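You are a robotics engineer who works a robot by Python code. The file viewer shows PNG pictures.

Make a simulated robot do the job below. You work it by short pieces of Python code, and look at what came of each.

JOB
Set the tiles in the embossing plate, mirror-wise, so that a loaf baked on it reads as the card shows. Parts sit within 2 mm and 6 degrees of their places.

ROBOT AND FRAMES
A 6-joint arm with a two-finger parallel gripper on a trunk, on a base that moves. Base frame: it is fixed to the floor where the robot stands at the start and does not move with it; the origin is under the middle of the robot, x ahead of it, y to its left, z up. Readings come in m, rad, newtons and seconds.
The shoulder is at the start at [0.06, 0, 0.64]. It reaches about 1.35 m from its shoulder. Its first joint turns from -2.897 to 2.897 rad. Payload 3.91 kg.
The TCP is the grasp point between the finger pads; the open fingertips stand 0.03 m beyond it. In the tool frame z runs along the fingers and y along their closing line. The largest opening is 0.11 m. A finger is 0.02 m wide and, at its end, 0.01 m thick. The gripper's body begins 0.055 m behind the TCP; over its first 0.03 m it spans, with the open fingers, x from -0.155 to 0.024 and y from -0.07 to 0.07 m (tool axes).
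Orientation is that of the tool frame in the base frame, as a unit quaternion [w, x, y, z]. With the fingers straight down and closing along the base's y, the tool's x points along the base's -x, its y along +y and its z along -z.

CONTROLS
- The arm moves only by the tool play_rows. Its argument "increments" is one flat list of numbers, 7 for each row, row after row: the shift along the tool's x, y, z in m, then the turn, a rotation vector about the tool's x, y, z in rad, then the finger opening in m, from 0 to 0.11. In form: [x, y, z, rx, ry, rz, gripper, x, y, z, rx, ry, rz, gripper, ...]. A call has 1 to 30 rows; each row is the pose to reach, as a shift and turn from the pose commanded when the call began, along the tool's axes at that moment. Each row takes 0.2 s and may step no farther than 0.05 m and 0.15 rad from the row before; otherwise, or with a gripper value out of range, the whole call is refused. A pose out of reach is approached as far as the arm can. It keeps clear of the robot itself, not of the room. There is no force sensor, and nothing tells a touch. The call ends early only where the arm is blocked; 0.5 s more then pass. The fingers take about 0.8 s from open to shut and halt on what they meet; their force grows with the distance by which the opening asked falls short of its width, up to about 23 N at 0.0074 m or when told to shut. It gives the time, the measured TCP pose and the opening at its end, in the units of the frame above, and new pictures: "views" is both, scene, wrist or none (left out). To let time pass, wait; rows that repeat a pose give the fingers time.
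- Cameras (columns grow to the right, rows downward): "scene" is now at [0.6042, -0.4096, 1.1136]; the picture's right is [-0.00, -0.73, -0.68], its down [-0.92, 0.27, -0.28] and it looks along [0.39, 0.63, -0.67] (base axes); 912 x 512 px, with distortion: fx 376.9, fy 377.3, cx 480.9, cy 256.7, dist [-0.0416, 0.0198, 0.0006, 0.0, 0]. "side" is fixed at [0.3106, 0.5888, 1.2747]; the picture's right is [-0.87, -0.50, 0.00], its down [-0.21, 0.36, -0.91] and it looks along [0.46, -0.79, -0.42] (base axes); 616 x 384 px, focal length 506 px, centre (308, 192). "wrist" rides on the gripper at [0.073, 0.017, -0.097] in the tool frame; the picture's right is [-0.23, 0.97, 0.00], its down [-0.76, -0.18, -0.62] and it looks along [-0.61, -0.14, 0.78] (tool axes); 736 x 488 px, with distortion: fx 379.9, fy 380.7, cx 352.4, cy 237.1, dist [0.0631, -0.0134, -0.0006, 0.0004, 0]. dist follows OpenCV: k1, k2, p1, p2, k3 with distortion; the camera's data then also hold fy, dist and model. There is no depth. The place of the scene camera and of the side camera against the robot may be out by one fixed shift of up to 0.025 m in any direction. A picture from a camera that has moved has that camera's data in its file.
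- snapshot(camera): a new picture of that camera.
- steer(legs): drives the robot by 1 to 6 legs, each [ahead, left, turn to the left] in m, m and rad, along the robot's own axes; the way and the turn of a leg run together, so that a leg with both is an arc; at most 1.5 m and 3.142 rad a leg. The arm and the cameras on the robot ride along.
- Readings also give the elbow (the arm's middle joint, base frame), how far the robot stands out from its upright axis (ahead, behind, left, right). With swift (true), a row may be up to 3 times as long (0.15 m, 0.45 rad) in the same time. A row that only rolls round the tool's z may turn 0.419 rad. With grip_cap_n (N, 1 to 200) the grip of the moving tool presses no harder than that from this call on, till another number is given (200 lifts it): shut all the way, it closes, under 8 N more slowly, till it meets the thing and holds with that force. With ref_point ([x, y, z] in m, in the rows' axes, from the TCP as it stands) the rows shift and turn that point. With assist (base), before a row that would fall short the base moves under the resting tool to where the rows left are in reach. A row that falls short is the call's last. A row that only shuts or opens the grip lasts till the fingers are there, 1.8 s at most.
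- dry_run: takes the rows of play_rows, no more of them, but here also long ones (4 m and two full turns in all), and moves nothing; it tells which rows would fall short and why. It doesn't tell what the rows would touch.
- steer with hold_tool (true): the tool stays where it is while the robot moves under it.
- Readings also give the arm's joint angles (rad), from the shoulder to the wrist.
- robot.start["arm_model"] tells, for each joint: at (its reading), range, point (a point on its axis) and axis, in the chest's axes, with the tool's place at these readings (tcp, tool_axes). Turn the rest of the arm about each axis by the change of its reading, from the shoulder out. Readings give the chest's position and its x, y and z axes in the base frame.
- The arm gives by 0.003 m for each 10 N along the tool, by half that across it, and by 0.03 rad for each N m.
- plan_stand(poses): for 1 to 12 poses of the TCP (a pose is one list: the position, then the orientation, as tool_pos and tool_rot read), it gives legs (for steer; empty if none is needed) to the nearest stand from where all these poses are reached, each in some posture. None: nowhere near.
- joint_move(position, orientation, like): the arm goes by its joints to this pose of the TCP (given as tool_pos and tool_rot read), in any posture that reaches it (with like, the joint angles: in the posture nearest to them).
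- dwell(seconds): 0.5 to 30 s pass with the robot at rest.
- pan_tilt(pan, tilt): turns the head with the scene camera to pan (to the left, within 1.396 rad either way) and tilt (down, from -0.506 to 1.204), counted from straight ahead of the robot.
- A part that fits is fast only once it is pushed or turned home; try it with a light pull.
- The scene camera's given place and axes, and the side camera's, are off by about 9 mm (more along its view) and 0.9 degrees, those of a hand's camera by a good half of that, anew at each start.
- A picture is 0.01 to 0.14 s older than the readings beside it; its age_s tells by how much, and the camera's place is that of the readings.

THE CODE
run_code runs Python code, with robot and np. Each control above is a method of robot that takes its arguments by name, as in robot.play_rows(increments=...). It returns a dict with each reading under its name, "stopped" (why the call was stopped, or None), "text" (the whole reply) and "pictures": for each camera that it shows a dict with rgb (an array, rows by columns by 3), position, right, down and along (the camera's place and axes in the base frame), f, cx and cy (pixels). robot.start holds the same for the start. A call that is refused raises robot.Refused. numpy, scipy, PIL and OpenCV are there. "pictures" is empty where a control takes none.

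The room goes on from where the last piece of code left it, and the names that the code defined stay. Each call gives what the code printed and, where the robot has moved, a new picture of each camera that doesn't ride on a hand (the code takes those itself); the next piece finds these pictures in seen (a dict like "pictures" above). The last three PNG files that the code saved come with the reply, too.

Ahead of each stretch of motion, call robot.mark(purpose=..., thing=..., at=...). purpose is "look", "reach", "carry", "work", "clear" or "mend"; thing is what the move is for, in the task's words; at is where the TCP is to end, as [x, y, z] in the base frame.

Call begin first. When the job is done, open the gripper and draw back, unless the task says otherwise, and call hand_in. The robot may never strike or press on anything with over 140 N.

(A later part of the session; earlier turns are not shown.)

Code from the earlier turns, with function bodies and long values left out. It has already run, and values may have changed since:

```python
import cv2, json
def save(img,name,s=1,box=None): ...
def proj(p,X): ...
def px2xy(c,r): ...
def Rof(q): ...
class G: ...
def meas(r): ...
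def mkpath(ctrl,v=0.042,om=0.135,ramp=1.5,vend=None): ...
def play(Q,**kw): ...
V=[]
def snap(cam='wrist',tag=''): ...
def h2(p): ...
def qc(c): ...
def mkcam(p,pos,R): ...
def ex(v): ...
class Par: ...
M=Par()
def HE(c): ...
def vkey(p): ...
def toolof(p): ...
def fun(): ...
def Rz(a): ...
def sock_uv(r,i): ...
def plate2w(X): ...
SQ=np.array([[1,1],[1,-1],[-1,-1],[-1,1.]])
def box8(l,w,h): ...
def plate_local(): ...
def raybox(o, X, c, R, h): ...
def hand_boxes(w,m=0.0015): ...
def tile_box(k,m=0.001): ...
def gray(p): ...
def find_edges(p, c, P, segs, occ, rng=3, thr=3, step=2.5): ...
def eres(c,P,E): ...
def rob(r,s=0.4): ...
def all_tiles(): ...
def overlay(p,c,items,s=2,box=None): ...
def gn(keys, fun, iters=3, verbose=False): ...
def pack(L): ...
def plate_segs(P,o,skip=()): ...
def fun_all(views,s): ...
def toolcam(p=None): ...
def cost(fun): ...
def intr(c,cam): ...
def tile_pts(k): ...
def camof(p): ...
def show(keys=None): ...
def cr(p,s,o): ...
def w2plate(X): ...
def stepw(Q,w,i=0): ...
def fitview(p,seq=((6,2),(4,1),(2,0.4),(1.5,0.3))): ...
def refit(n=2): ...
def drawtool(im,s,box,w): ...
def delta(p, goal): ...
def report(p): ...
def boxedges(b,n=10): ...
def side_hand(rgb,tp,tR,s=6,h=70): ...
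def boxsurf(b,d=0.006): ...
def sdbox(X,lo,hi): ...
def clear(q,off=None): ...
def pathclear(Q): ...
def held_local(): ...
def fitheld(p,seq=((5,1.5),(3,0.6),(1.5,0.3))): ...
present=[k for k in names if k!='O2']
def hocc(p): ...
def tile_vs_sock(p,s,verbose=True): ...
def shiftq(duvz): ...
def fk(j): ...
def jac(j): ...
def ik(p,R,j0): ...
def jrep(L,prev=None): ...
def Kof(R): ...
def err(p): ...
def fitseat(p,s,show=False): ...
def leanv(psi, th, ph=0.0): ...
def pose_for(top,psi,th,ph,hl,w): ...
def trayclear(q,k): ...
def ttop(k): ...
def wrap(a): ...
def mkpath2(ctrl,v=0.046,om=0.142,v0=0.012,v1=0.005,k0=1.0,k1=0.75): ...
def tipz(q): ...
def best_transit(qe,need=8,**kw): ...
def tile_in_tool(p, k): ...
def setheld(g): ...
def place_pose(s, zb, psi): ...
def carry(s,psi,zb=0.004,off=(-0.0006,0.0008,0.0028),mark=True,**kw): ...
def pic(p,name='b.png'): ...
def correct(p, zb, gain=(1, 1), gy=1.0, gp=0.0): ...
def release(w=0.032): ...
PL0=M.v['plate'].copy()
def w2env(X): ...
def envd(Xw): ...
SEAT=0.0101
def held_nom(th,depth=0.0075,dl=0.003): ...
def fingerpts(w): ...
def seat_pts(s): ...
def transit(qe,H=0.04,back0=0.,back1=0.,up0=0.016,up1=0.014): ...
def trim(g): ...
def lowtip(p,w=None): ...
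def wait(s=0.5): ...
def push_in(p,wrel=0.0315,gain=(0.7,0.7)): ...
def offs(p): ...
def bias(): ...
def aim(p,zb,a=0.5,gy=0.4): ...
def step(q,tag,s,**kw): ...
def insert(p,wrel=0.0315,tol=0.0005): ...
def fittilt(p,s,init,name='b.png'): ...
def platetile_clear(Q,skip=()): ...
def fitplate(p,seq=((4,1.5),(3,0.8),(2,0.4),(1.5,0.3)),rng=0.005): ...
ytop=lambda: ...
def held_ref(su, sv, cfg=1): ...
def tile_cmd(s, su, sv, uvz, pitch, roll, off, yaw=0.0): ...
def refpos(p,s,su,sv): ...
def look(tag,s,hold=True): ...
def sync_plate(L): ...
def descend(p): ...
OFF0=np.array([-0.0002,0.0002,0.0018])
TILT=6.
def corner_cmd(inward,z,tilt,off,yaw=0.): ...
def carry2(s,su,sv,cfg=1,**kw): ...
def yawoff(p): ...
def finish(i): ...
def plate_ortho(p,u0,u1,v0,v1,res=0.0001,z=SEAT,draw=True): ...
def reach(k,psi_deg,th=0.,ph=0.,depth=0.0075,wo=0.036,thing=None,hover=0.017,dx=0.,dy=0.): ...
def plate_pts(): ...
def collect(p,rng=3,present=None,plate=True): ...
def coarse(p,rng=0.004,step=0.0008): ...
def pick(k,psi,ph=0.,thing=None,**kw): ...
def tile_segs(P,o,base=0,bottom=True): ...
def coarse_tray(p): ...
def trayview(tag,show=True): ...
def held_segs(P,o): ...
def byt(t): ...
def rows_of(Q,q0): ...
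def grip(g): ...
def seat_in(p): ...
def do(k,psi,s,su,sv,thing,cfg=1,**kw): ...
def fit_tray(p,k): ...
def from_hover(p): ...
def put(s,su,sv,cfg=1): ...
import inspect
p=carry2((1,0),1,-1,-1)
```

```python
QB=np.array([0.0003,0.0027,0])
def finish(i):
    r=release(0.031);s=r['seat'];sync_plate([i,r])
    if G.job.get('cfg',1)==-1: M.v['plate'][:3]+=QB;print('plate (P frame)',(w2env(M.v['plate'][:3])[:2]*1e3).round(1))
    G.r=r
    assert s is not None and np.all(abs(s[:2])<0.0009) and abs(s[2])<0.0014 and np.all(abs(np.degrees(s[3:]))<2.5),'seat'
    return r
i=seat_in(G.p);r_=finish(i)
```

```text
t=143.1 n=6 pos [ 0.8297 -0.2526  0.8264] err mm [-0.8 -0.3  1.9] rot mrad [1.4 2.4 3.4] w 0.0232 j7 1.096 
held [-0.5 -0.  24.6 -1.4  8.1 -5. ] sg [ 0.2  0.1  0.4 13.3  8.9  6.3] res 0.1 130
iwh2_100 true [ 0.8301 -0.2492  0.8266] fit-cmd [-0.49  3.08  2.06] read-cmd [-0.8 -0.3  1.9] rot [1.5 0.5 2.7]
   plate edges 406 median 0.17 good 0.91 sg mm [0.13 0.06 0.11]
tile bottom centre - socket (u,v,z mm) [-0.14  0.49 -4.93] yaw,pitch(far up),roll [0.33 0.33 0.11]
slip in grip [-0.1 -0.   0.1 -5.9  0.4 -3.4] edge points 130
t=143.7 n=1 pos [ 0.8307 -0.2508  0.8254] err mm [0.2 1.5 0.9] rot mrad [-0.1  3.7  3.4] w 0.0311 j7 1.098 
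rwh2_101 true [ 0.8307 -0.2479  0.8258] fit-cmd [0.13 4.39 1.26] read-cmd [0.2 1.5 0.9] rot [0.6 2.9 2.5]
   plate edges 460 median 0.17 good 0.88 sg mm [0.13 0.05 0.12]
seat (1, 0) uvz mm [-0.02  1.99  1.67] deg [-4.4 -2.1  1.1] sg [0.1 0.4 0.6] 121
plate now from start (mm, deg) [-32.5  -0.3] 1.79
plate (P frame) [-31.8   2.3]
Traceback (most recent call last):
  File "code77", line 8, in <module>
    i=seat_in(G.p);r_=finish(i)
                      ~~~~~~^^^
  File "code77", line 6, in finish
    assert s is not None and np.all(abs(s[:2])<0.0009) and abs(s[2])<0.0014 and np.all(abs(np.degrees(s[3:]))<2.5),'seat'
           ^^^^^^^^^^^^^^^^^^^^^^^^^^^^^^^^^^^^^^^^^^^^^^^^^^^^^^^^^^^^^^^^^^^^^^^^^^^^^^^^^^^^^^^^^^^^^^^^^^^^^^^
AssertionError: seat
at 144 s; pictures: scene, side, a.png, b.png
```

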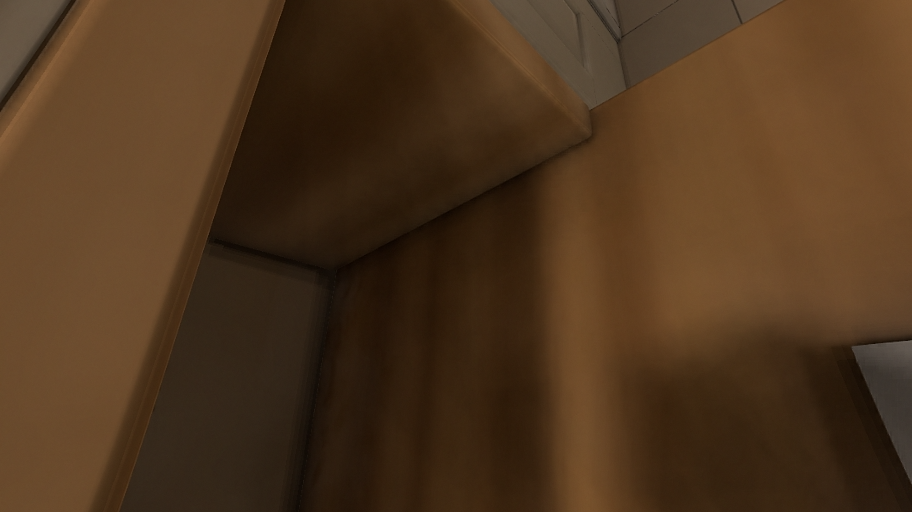

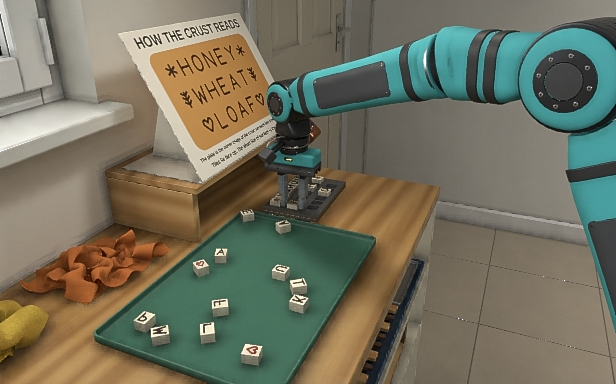

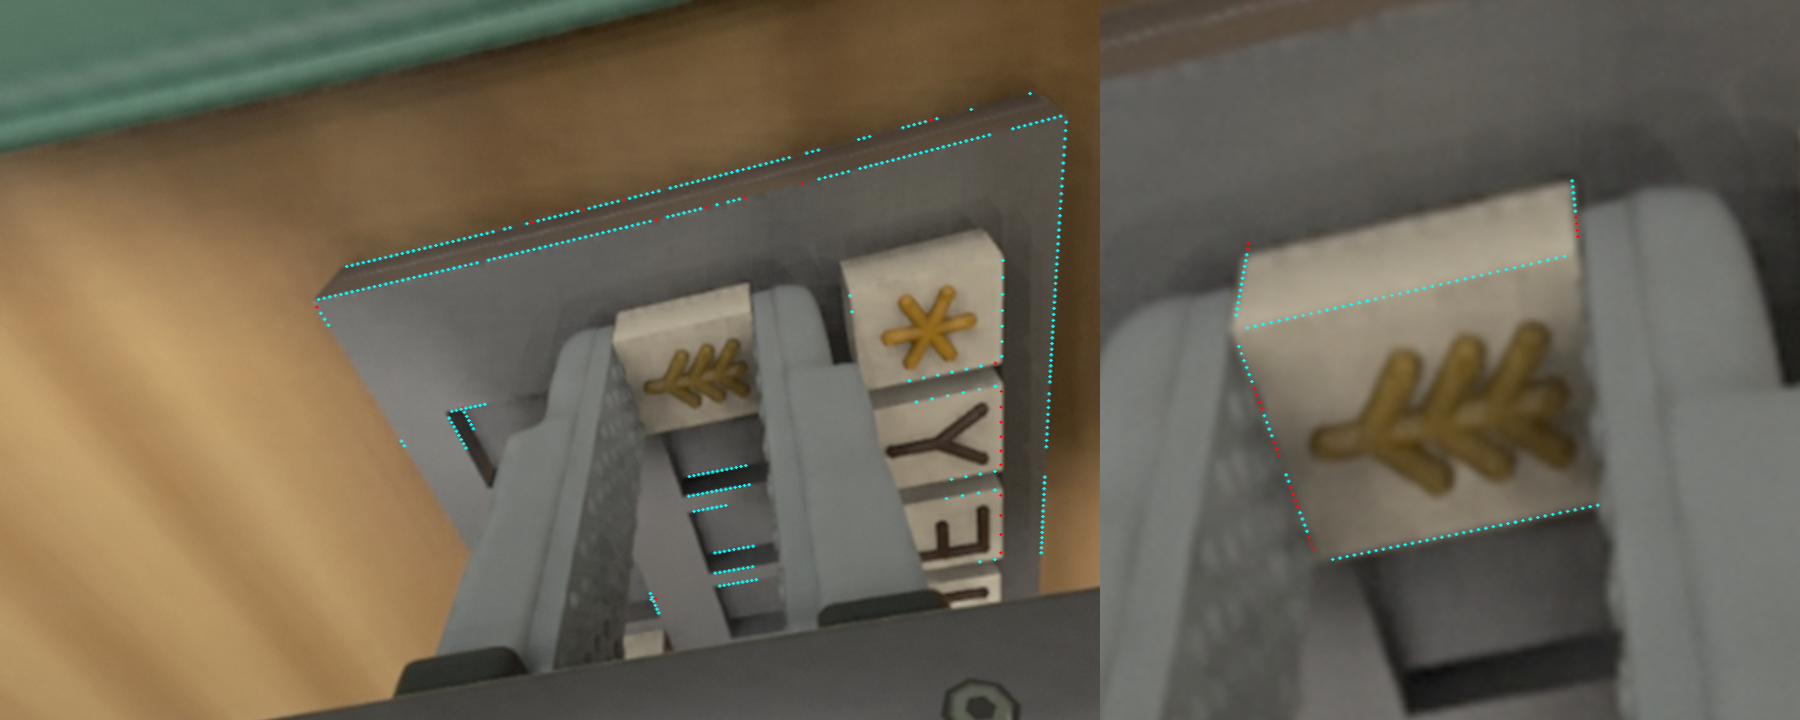

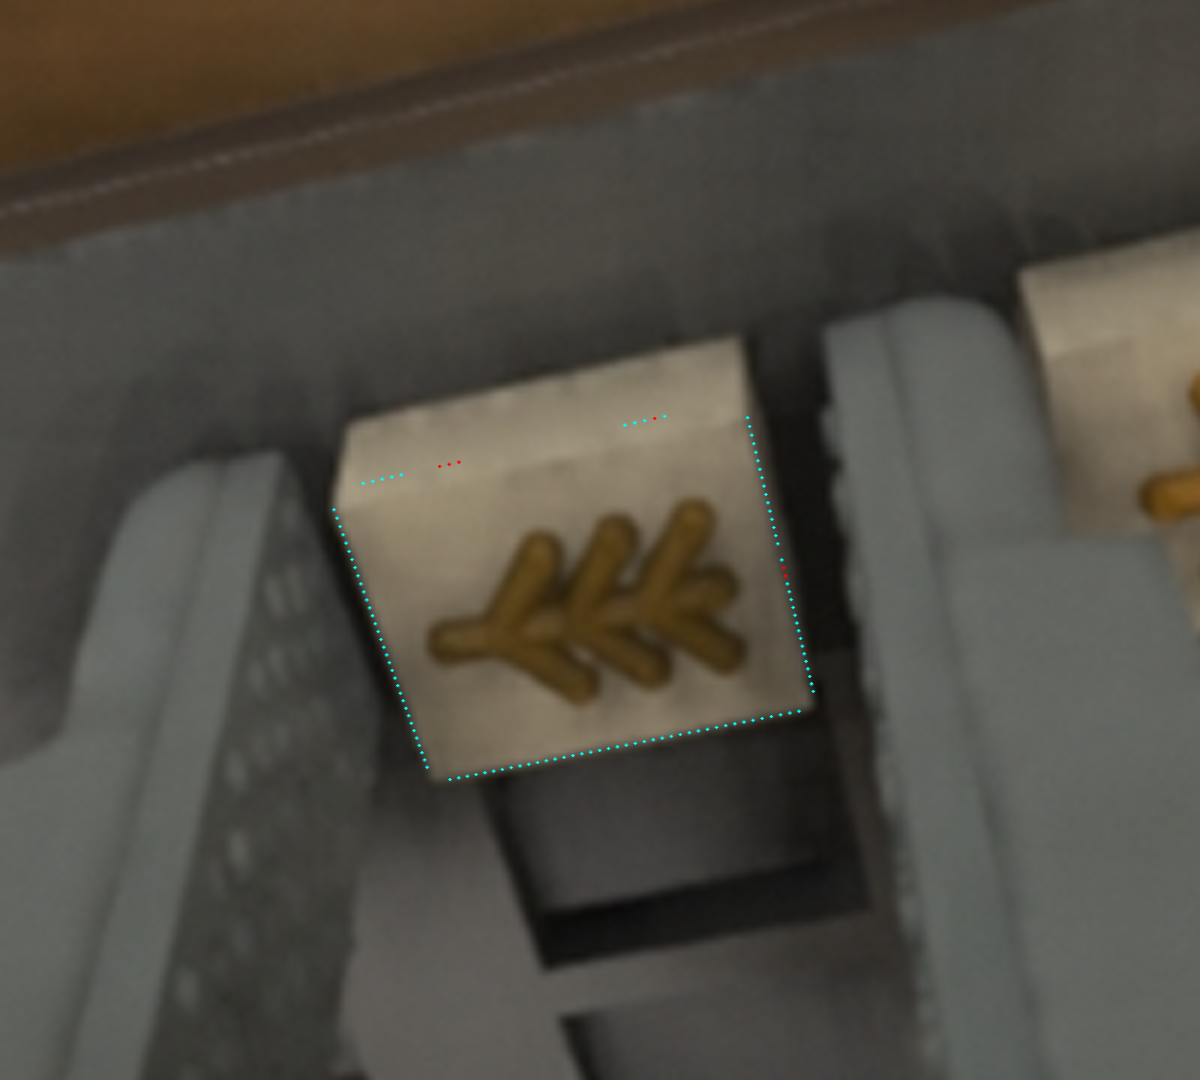

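```python
M.v['plate'][:3]-=QB
r=look('rwh2b_',None,False)
def nomshow(p,s,name='b.png',box=(260,100,440,260),k=6):
    M.v['seat'][:]=0;P=seat_pts(s);uv=proj(camof(p),P)
    im=cv2.resize(p['rgb'][box[1]:box[3],box[0]:box[2]],None,fx=k,fy=k,interpolation=cv2.INTER_CUBIC);im=(255*(im/255.)**0.75).astype(np.uint8)
    cs=[plate2w(sock_uv(*s)+[a*0.012,b*0.010,z]) for a,b in SQ for z in (SEAT,0)]
    for x in proj(camof(p),np.array(cs)): cv2.drawMarker(im,(int(round((x[0]-box[0]+.5)*k)),int(round((x[1]-box[1]+.5)*k))),(255,0,0),cv2.MARKER_CROSS,12,1)
    save(im,name)
nomshow(r,(1,0));fitseat(r,(1,0));print(SEAT)
save(plate_ortho(r,-0.06,0.06,0.0,0.11,0.00012),'c.png')
M.v['plate'][:3]+=QB
```

```text
rwh2b_102 true [ 0.8306 -0.2512  0.8258] fit-cmd [0.05 1.03 1.29] read-cmd [0.2 1.5 0.9] rot [0.9 3.3 3.1]
   plate edges 452 median 0.15 good 0.88 sg mm [0.13 0.05 0.13]
seat (1, 0) uvz mm [-0.02  1.99  1.67] deg [-4.7 -2.2  1.1] sg [0.1 0.4 0.6] 123
0.0101
at 144 s; pictures: b.png, c.png
```

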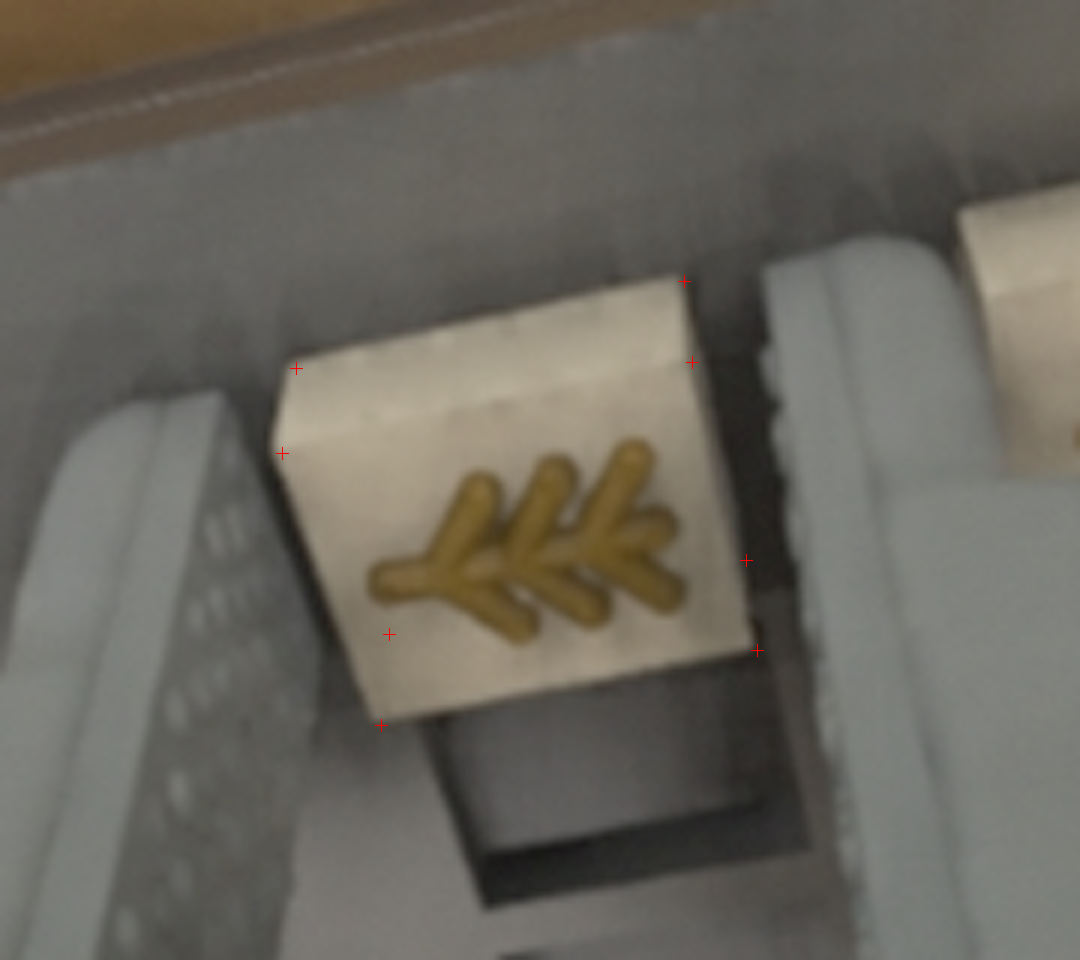

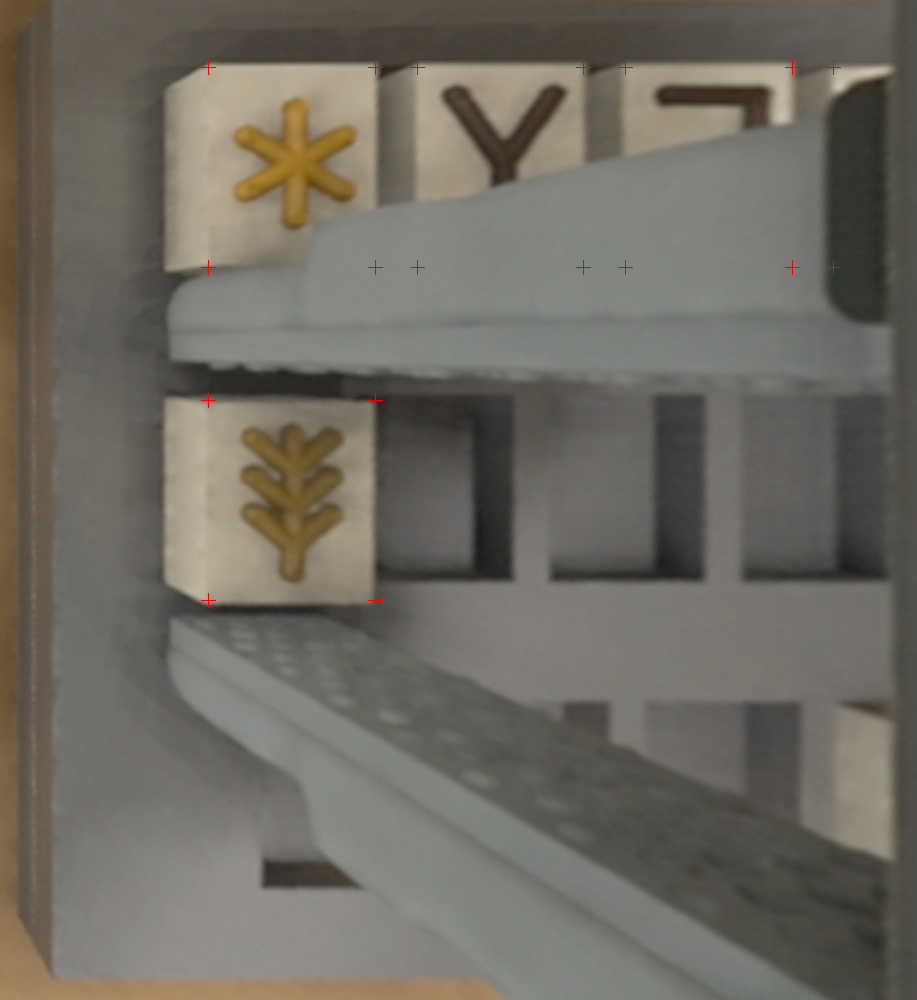

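```python
def finish(i):
    r=release(0.031);s=r['seat'];nomshow(r,G.job['s'],'b.png');G.r=r
    sync_plate([i,r])
    if G.job.get('cfg',1)==-1: M.v['plate'][:3]+=QB;print('plate (P frame)',(w2env(M.v['plate'][:3])[:2]*1e3).round(1))
    if not( s is not None and np.all(abs(s[:2])<0.0009) and abs(s[2])<0.0014 and np.all(abs(np.degrees(s[3:]))<2.5)): print('*** CHECK SEAT ***')
    return r
r_=do('T',-43,(1,1),1,-1,'tile T')
```

```text
transit rows 11 clear mid (43.8, 'scam') all (33.8, 'scam') back (0, 0)
t=147.3 n=11 pos [ 0.6664 -0.0037  0.8412] err mm [-1.5  1.   1.8] rot mrad [ 2.3  5.6 -2.1] w 0.0362 j7 0.766 
hT_103 true [ 0.6669 -0.0035  0.8407] fit-cmd [-1.    1.24  1.34] read-cmd [-1.5  1.   1.8] rot [ 4.2  3.2 -3.3]
   tray edges 332 median 0.11 good 0.86 sg [0.15 0.19 0.21]
T moved vs map mm/deg [ 0.  -0.   0.1] top in tool [-1.49 -0.31 41.33] n 191 res 0.28
finger room (18.9, 'K') shelf (83.9, 'scam')
t=148.3 n=3 pos [ 0.668  -0.0057  0.8235] err mm [-0.6  0.1  0.8] rot mrad [ 2.3  5.6 -4.5] w 0.0362 j7 0.764 
gT_104 true [ 0.6685 -0.0041  0.8246] fit-cmd [-0.05  1.73  1.94] read-cmd [-0.6  0.1  0.8] rot [ 4.   6.1 -6.4]
   tray edges 295 median 0.09 good 0.86 sg [0.15 0.16 0.17]
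T moved vs map mm/deg [0.  0.  0.4] top in tool [ 0.08 -1.11 25.21] n 199 res 0.19
want [ 0.  0. 25.]
held prior [ 0.1  0.  25.2 -1.4 -7.1  0. ]
t=149.2 n=1 pos [ 0.6681 -0.0057  0.8234] err mm [-0.5  0.1  0.7] rot mrad [-1.9  0.8 -4.5] w 0.0231 j7 0.768 
held [ -0.3   0.2  25.2   8.8 -19.6  -3.8] sg [ 0.1  0.1  0.1 12.6  5.2  7. ] res 0.21 170
transit rows 22 clear mid (22.1, 'scam') all (22.1, 'scam') back (0, 0)
fingers to set tiles 6.3
t=154.7 n=22 pos [ 0.8386 -0.2788  0.8372] err mm [-0.8 -0.4  1.2] rot mrad [-6.7  2.6 -3.3] w 0.0231 j7 -2.079 
held [ -0.3   0.   25.1   7.3 -22.8  -2.9] sg [0.1 0.1 0.3 9.2 4.8 5.6] res 0.2 128
pT_106 true [ 0.8395 -0.2778  0.8368] fit-cmd [0.13 0.58 0.74] read-cmd [-0.8 -0.4  1.2] rot [-4.2  3.8 -1.5]
   plate edges 712 median 0.16 good 0.93 sg mm [0.09 0.06 0.06]
tile bottom centre - socket (u,v,z mm) [-0.37  0.95  5.22] yaw,pitch(far up),roll [ 0.16 -6.33  5.96]
low corner [11.38 -8.88  2.02]
t=156.2 n=6 pos [ 0.8334 -0.2765  0.8305] err mm [-1.5 -0.4  4.6] rot mrad [-1.6 -5.6  2.7] w 0.0231 j7 -2.061 
held [-0.7  0.  25.   1.3 24.8 -0.2] sg [ 0.2  0.1  0.4 13.6  9.4  6.2] res 0.15 118
iT_107 true [ 0.8343 -0.2749  0.8296] fit-cmd [-0.6   1.26  3.75] read-cmd [-1.5 -0.4  4.6] rot [-1.4 -3.8  4.3]
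   plate edges 603 median 0.14 good 0.91 sg mm [0.07 0.06 0.06]
tile bottom centre - socket (u,v,z mm) [-0.5  -0.04 -2.26] yaw,pitch(far up),roll [ 0.13 -0.14 -2.84]
slip in grip [-0.4  0.  -0.1 -6.  47.6  2.7] edge points 118
Traceback (most recent call last):
  File "code79", line 7, in <module>
    r_=do('T',-43,(1,1),1,-1,'tile T')
  File "code70", line 29, in do
    i=seat_in(p);return finish(i)
  File "code70", line 23, in seat_in
    assert i['B'][4:,2].max()<-0.0022 and max(abs(i['ang']))<2.5 and abs(dh[2])<0.8 and abs(dh[0])<0.8 and len(i['Eh'])>70,'not in'
           ^^^^^^^^^^^^^^^^^^^^^^^^^^^^^^^^^^^^^^^^^^^^^^^^^^^^^^^^^^^^^^^^^^^^^^^^^^^^^^^^^^^^^^^^^^^^^^^^^^^^^^^^^^^^^^^
AssertionError: not in
at 156 s; pictures: scene, side, c.png, a.png
```

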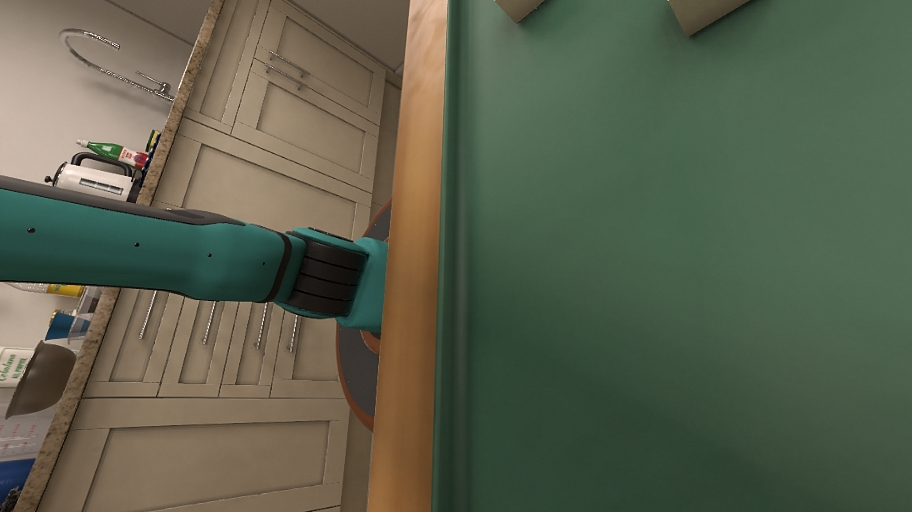

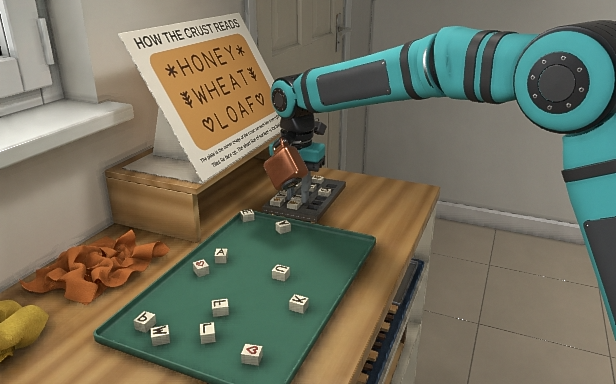

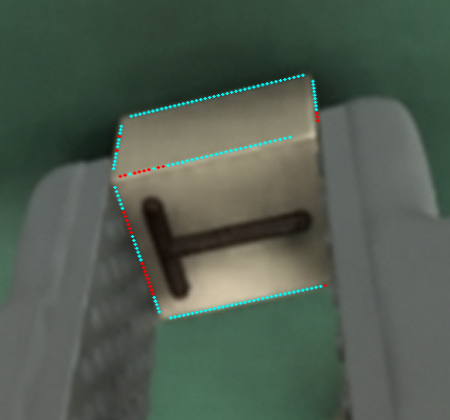

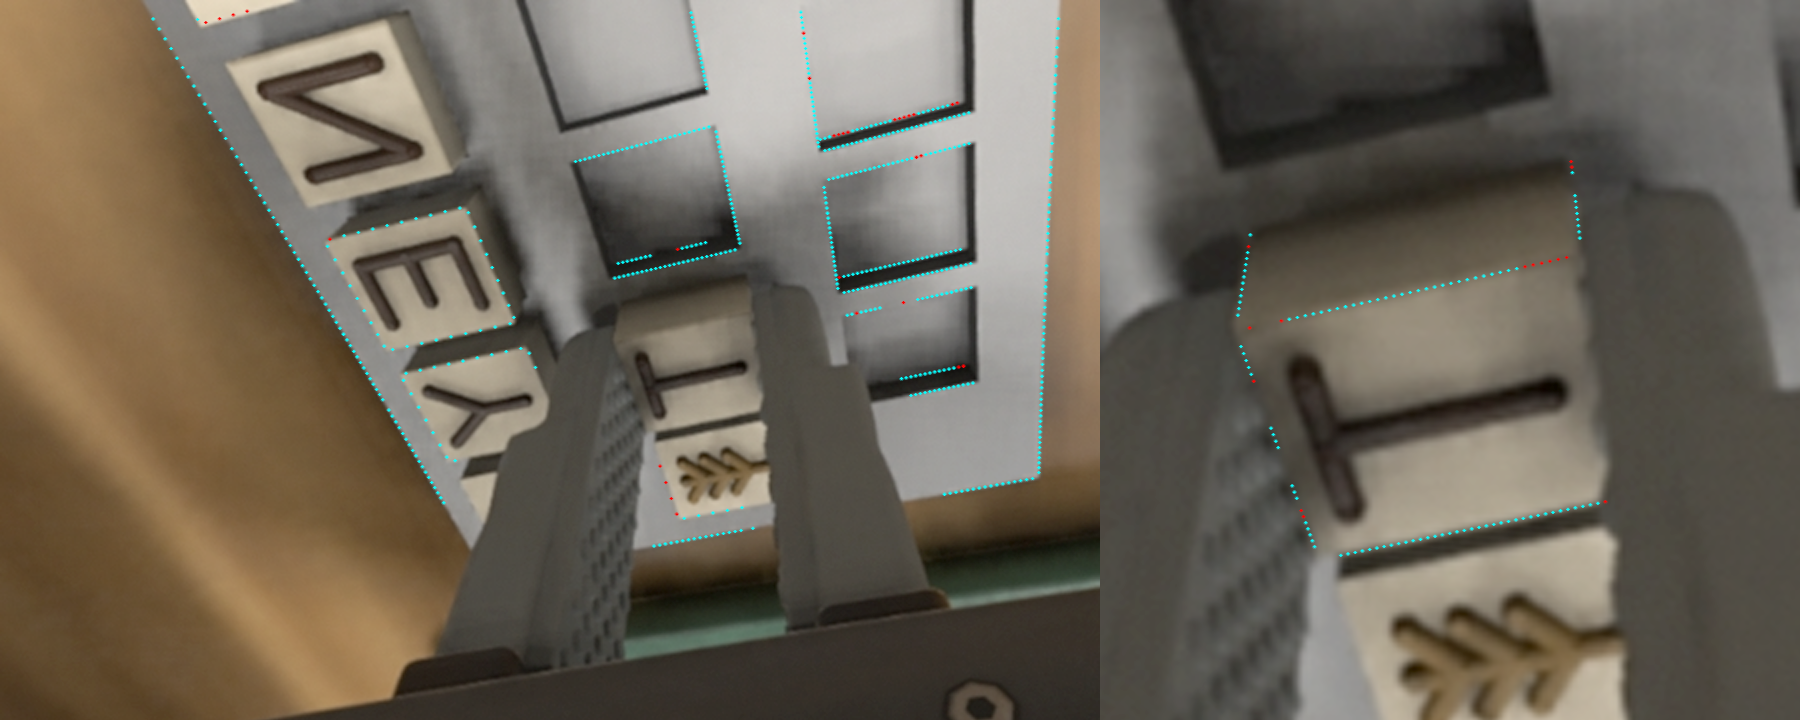

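```python
i=look('iT2_',(1,1))
im=cv2.resize(i['rgb'][110:240,285:405],None,fx=7,fy=7,interpolation=cv2.INTER_CUBIC)
pT=[v for v in V if v['tag'].startswith('pT_')][0]
im0=cv2.resize(pT['rgb'][110:240,285:405],None,fx=7,fy=7,interpolation=cv2.INTER_CUBIC)
uv=proj(camof(i),np.array([plate2w(sock_uv(1,1)+[a*0.01225,b*0.01025,0]) for a,b in SQ]))
im=(255*(im/255.)**0.6).astype(np.uint8);im0=(255*(im0/255.)**0.6).astype(np.uint8)
for x in uv: cv2.drawMarker(im,(int((x[0]-285+.5)*7),int((x[1]-110+.5)*7)),(255,0,0),cv2.MARKER_CROSS,14,1)
save(np.hstack([im0,im]),'a.png');print(lowtip(i))
```

```text
held [-0.7  0.1 25.   3.5 26.2 -0. ] sg [ 0.2  0.1  0.4 14.   9.5  6.3] res 0.17 116
iT2_108 true [ 0.8343 -0.2749  0.8296] fit-cmd [-0.59  1.26  3.75] read-cmd [-1.5 -0.4  4.6] rot [-1.4 -3.7  4.3]
   plate edges 603 median 0.13 good 0.91 sg mm [0.07 0.06 0.06]
tile bottom centre - socket (u,v,z mm) [-0.48 -0.05 -2.26] yaw,pitch(far up),roll [ 0.13 -0.02 -2.92]
0.005728864770524034
at 156 s; pictures: a.png
```

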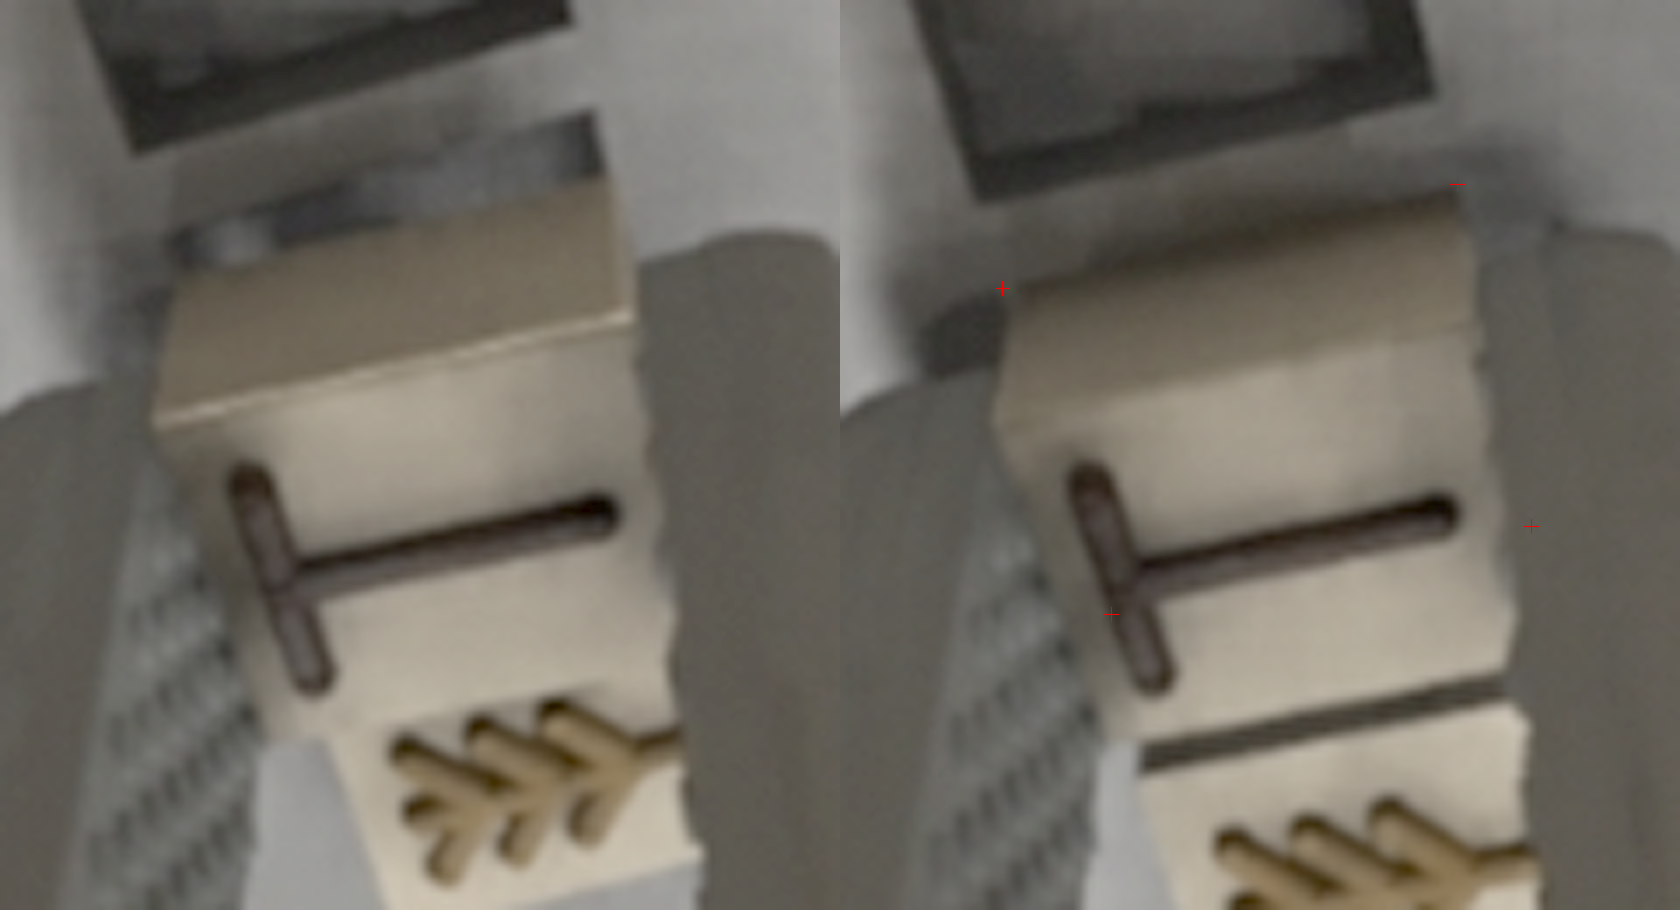

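```python
M.v['held']=pT['held'].copy();M.v['held'][4]=-0.008;M.pr['held'][0][:]=M.v['held'];M.pr['held'][1][:]=[0.001,0.0002,0.0005,0.01,0.008,0.008]
q=G.q.copy();q[:3]+=Rz(M.v['plate'][3])@[0.0005,0,-0.0024]
robot.mark(purpose='work',thing='tile T',at=[float(a) for a in q[:3]])
play([(G.q+q)/2,q]);i2=look('iT3_',(1,1));pic(i2,'a.png');print(lowtip(i2))
```

```text
t=156.9 n=2 pos [ 0.835  -0.2762  0.8267] err mm [-0.4 -0.1  3.2] rot mrad [ 2.2 -1.   2.7] w 0.0231 j7 -2.063 
held [-0.7  0.  25.2  4.4 -1.4 -0.7] sg [0.2 0.1 0.4 8.8 6.4 5.9] res 0.19 117
iT3_109 true [ 0.8348 -0.2751  0.8265] fit-cmd [-0.65  1.01  3.01] read-cmd [-0.4 -0.1  3.2] rot [0.5 0.1 6. ]
   plate edges 656 median 0.15 good 0.93 sg mm [0.06 0.05 0.05]
tile bottom centre - socket (u,v,z mm) [-0.18  0.28 -5.67] yaw,pitch(far up),roll [ 0.26 -0.17 -1.2 ]
0.0025358835355527853
at 157 s; pictures: scene, side, a.png
```

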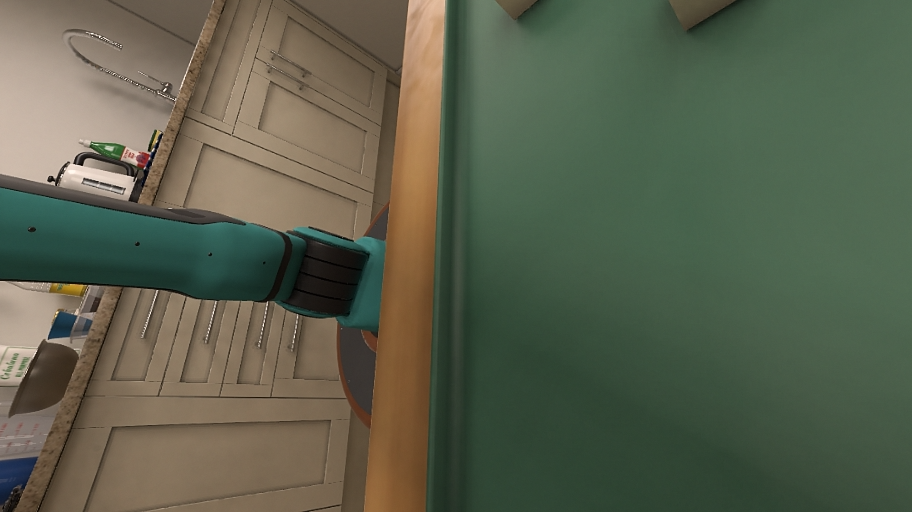

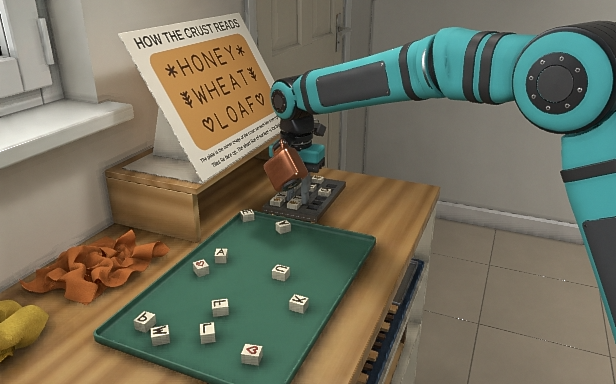

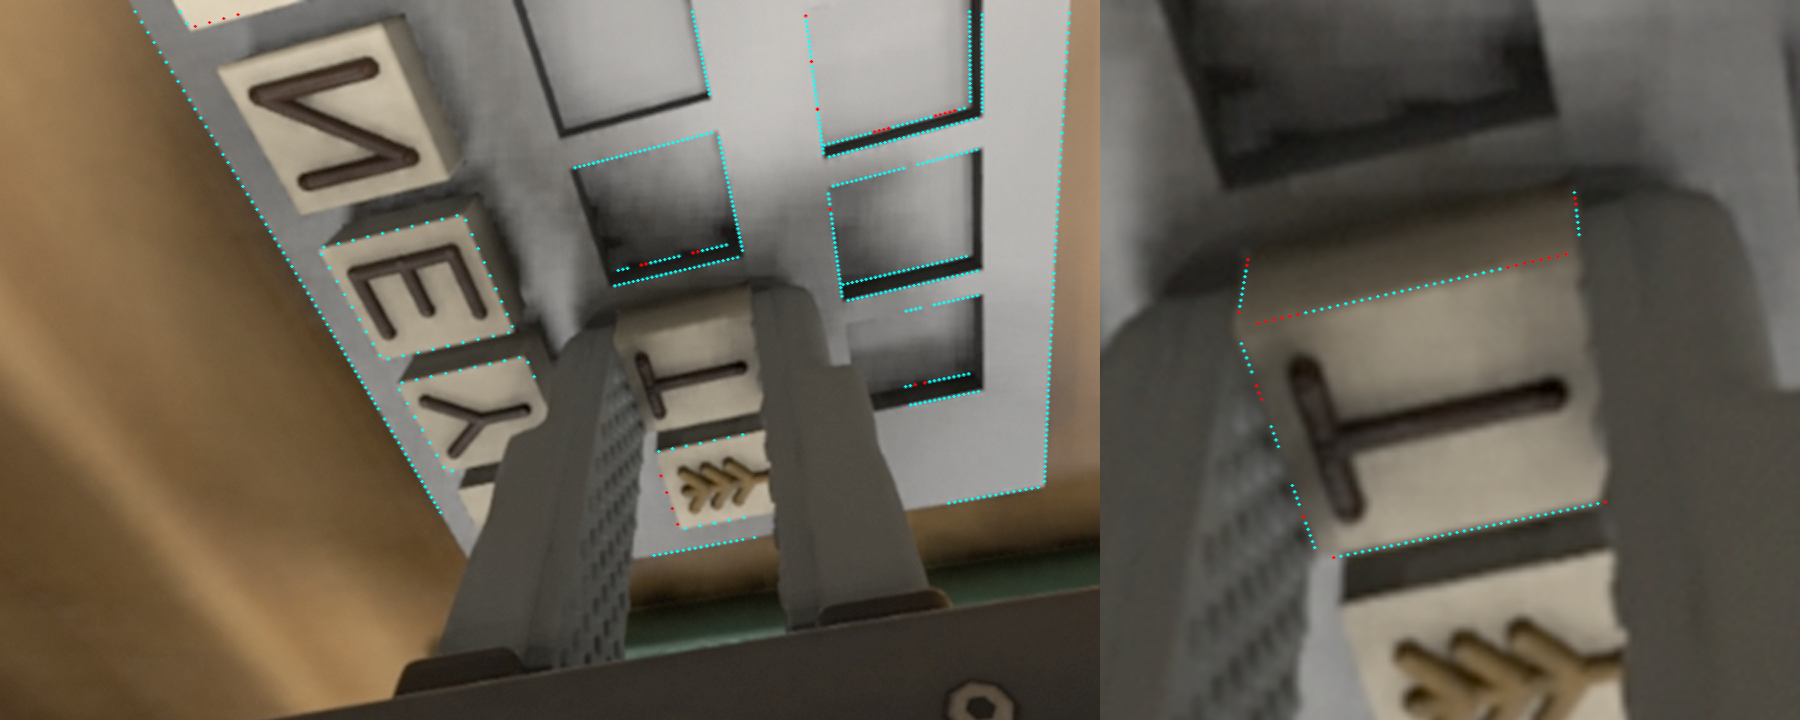

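```python
def release(w=0.032,up=0.):
    J=G.job;robot.mark(purpose='clear',thing=J['thing'],at=[float(a) for a in G.q[:3]+[0,0,0.03]])
    q=G.q.copy();q[6]=w;q[2]+=up;play([q],grip_cap_n=200);G.placed[J['s']]=J['k']
    p=look('r'+J['k']+'_',None,False);p['seat']=fitseat(p,J['s'],False);return p
def finish(i):
    after=lowtip(i)-max(0,offs(i)[2]-0.001);up=max(0,0.0012-after)
    r=release(0.031,up if up>0.0003 else 0);s=r['seat'];nomshow(r,G.job['s'],'b.png');G.r=r
    sync_plate([i,r])
    if G.job.get('cfg',1)==-1: M.v['plate'][:3]+=QB;print('plate (P frame)',(w2env(M.v['plate'][:3])[:2]*1e3).round(1))
    if not( s is not None and np.all(abs(s[:2])<0.0009) and abs(s[2])<0.0014 and np.all(abs(np.degrees(s[3:]))<2.5)): print('*** CHECK SEAT ***')
    return r
r_=finish(i2)
```

```text
t=157.5 n=1 pos [ 0.8341 -0.2737  0.8269] err mm [-1.3  2.4  2.7] rot mrad [ 2.2 -1.1 -3. ] w 0.0312 j7 -2.054 
rT_110 true [ 0.8337 -0.2741  0.8257] fit-cmd [-1.75  2.01  1.5 ] read-cmd [-1.3  2.4  2.7] rot [1.3 2.  3.1]
   plate edges 673 median 0.16 good 0.92 sg mm [0.06 0.05 0.05]
seat (1, 1) uvz mm [ 0.23  0.67 -0.8 ] deg [ 0.3 -0.2  0.1] sg [0.1 0.3 0.6] 136
plate now from start (mm, deg) [-31.5   1.3] 1.52
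at 158 s; pictures: scene, side, b.png
```

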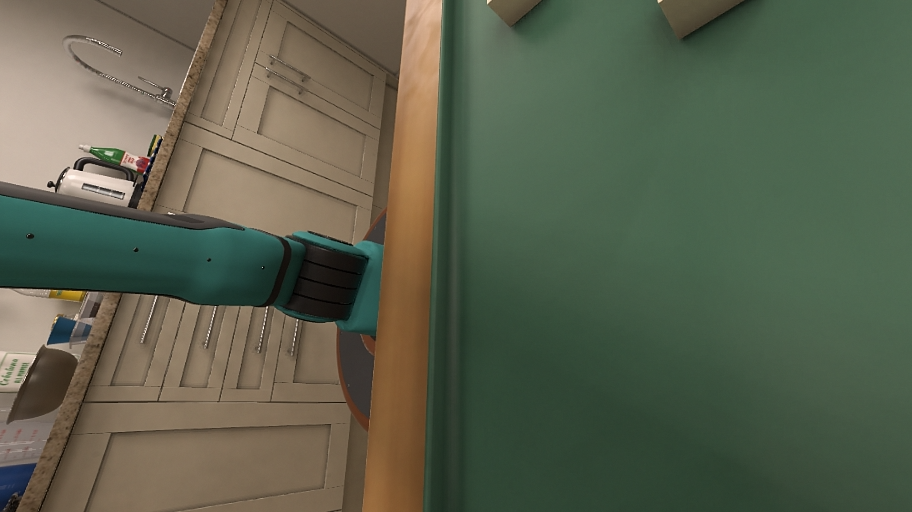

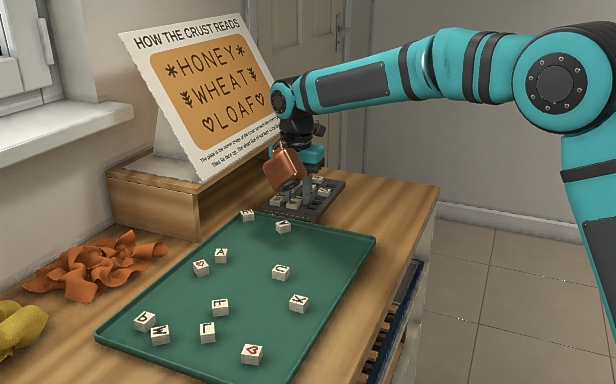

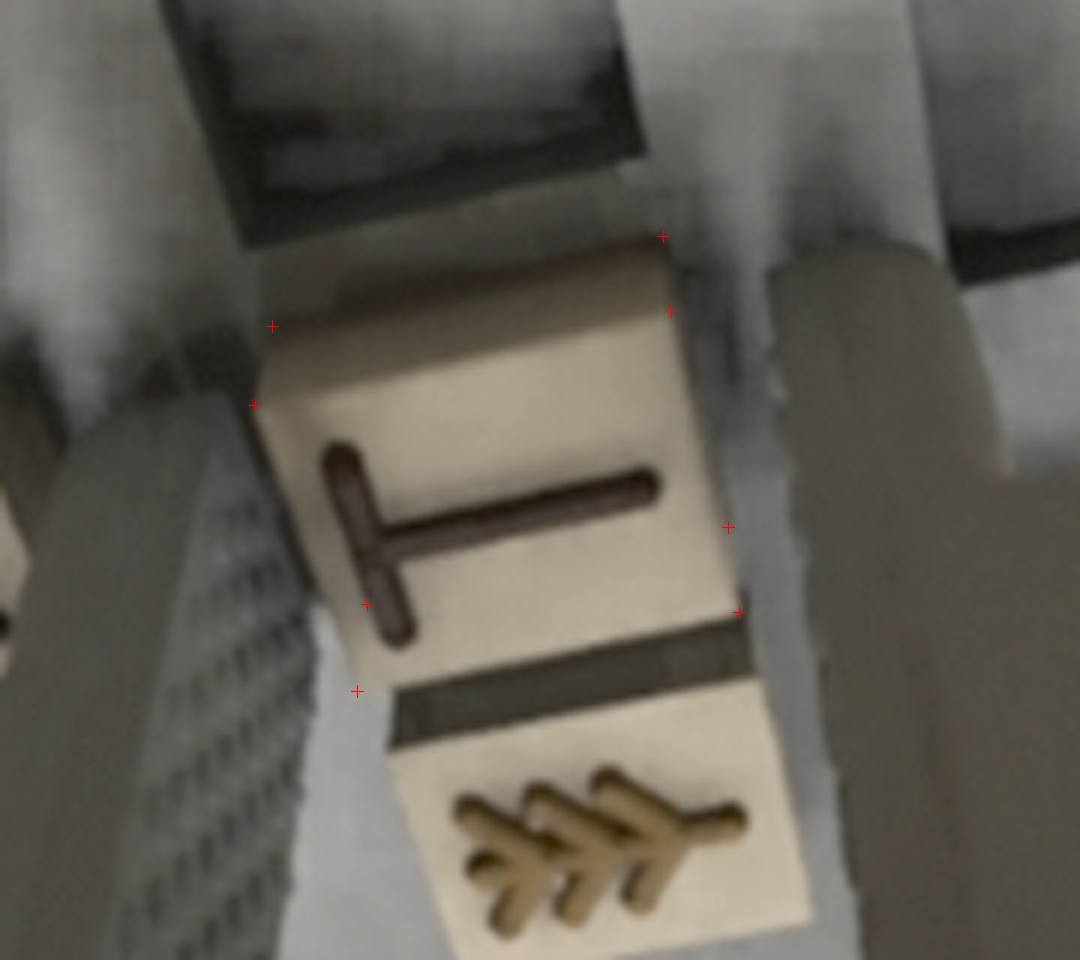

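```python
def glyphshift(a,b):
    def prep(p,box):
        g=np.log(cv2.cvtColor(p['rgb'],cv2.COLOR_RGB2GRAY).astype(np.float32)+8);g=cv2.GaussianBlur(g,(0,0),0.7)-cv2.GaussianBlur(g,(0,0),2.5)
        return cv2.resize(g[box[1]:box[3],box[0]:box[2]],None,fx=5,fy=5,interpolation=cv2.INTER_CUBIC)
    r=cv2.matchTemplate(prep(b,(316,167,376,213)),prep(a,(322,173,370,207)),cv2.TM_CCOEFF_NORMED);_,mx,_,loc=cv2.minMaxLoc(r)
    return np.array(loc)/5-6,round(mx,2)
print(glyphshift(pT,i),glyphshift(pT,i2))
def seat_in(p):
    J=G.job;s=J['s'];off=offs(p).copy();off[2]=0.3*off[2]+0.7*0.0021
    rd=p['tp']-p['q'][:3];off[:2]-=0.25*(rd[:2]-OFF0[:2]);yw=-0.5*yawoff(p)
    Q=[corner_cmd(a,z,t,off,yw) for a,z,t in ((1.1,0.5,TILT),(1.0,-1.4,TILT),(-0.5,-1.7,TILT),(-0.8,-2.6,4),(-0.6,-4.0,2),(0.0,J.get('zf',-5.9),0))]
    assert pathclear(np.array(Q))[0]>2
    play(Q);G.sunk=True;h0=M.v['held'].copy();M.pr['held'][0][:]=h0;M.pr['held'][1][:]=[0.001,0.0002,0.0005,0.03,0.05,0.008]
    sh,sc=glyphshift(p,snap('wrist','tmp'));V.pop();print('glyph shift px',sh,sc)
    if np.hypot(*sh)<0.5 and sc>0.8: M.pr['held'][1][:]=[0.0002,0.0001,0.0002,0.005,0.005,0.005]
    i=look('i'+J['k']+'_',s);pic(i,'a.png');G.p=i
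    dh=(M.v['held']-h0)*1e3;print('slip in grip',dh.round(1),'edge points',len(i['Eh']))
    assert i['B'][4:,2].max()<-0.0022 and max(abs(i['ang']))<2.5 and abs(dh[2])<0.8 and abs(dh[0])<0.8 and len(i['Eh'])>70,'not in'
    return i
r_=do('A1',152,(1,2),1,-1,'tile A')
```

```text
(array([0., 0.]), 0.99) (array([0., 0.]), 0.99)
transit rows 11 clear mid (51.4, 'body') all (46.9, 'body') back (0, 0)
t=160.2 n=11 pos [ 0.8004 -0.1647  0.8429] err mm [-1.1  0.1  3.5] rot mrad [-4.4 -1.  -3.7] w 0.0361 j7 -2.857 
hA1_111 true [ 0.8021 -0.1647  0.8424] fit-cmd [0.59 0.1  3.  ] read-cmd [-1.1  0.1  3.5] rot [-5.6 -1.8 -3.1]
   tray edges 253 median 0.1 good 0.95 sg [0.25 0.24 0.36]
A1 moved vs map mm/deg [-0.  0.  0.] top in tool [-1.13  0.05 43.  ] n 177 res 0.07
finger room (60.1, 'E1') shelf (39.7, 'wcam')
t=161.1 n=3 pos [ 0.8014 -0.1648  0.8256] err mm [ 0.8 -0.3  3.4] rot mrad [-4.4 -1.  -4. ] w 0.0361 j7 -2.857 
gA1_112 true [ 0.8022 -0.1642  0.8251] fit-cmd [1.64 0.3  2.92] read-cmd [ 0.8 -0.3  3.4] rot [-5.7 -1.2 -4.1]
   tray edges 223 median 0.09 good 0.97 sg [0.23 0.23 0.3 ]
A1 moved vs map mm/deg [-0. -0.  0.] top in tool [-0.93  0.59 25.69] n 190 res 0.07
want [ 0.  0. 25.]
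held prior [-0.9  0.  25.7  4.5 -3.8  0. ]
t=161.8 n=1 pos [ 0.8013 -0.1652  0.8255] err mm [ 0.7 -0.7  3.3] rot mrad [-2.4 -1.4 -4. ] w 0.0233 j7 -2.857 
held [-1.1 -0.1 25.6  2.2 -6.2  5.2] sg [ 0.1  0.1  0.1 12.8  4.7  7. ] res 0.13 165
transit rows 11 clear mid (42.3, 'body') all (35.3, 'body') back (0, 0)
fingers to set tiles 7.1
t=164.4 n=11 pos [ 0.8433 -0.3033  0.84  ] err mm [-0.4  1.9  3.7] rot mrad [-2.9  4.8 -2.4] w 0.0232 j7 -2.114 
held [-1.  -0.  25.3  5.8 -6.3  5.5] sg [0.1 0.1 0.3 9.  4.8 5.4] res 0.15 142
pA1_114 true [ 0.844  -0.3043  0.8393] fit-cmd [0.34 0.96 2.92] read-cmd [-0.4  1.9  3.7] rot [-2.7  6.1  1.8]
   plate edges 604 median 0.21 good 0.84 sg mm [0.09 0.07 0.06]
tile bottom centre - socket (u,v,z mm) [-0.35  1.17  7.53] yaw,pitch(far up),roll [ 0.37 -6.15  5.89]
low corner [11.44 -8.61  4.38]
t=166.0 n=6 pos [ 0.8391 -0.3019  0.8276] err mm [-0.3  0.7  2.7] rot mrad [-4.2 -5.7 -2.1] w 0.0232 j7 -2.096 
glyph shift px [0. 0.] 0.98
held [-1.  -0.  25.3  5.6 -8.7  5.2] sg [0.1 0.1 0.2 4.7 4.3 3.9] res 0.15 123
iA1_115 true [ 0.8391 -0.3014  0.8267] fit-cmd [-0.37  1.2   1.84] read-cmd [-0.3  0.7  2.7] rot [-1.8 -0.1  3.1]
   plate edges 564 median 0.21 good 0.82 sg mm [0.06 0.06 0.05]
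tile bottom centre - socket (u,v,z mm) [-0.4   0.47 -5.49] yaw,pitch(far up),roll [ 0.13 -0.02  0.04]
slip in grip [ 0.   0.  -0.1 -0.2 -2.4 -0.2] edge points 123
t=166.6 n=1 pos [ 0.8388 -0.3018  0.8277] err mm [-0.6  0.8  2.8] rot mrad [-0.  -3.9  0.8] w 0.0312 j7 -2.096 
rA1_116 true [ 0.8387 -0.3014  0.8268] fit-cmd [-0.7   1.22  1.94] read-cmd [-0.6  0.8  2.8] rot [0.1 1.4 2.8]
   plate edges 558 median 0.24 good 0.8 sg mm [0.06 0.05 0.05]
seat (1, 2) uvz mm [-0.13  0.08  0.08] deg [ 0.5 -0.1 -0.1] sg [0.1 0.3 0.5] 135
plate now from start (mm, deg) [-31.5   0.6] 1.31
at 167 s; pictures: scene, side, c.png, a.png, b.png
```

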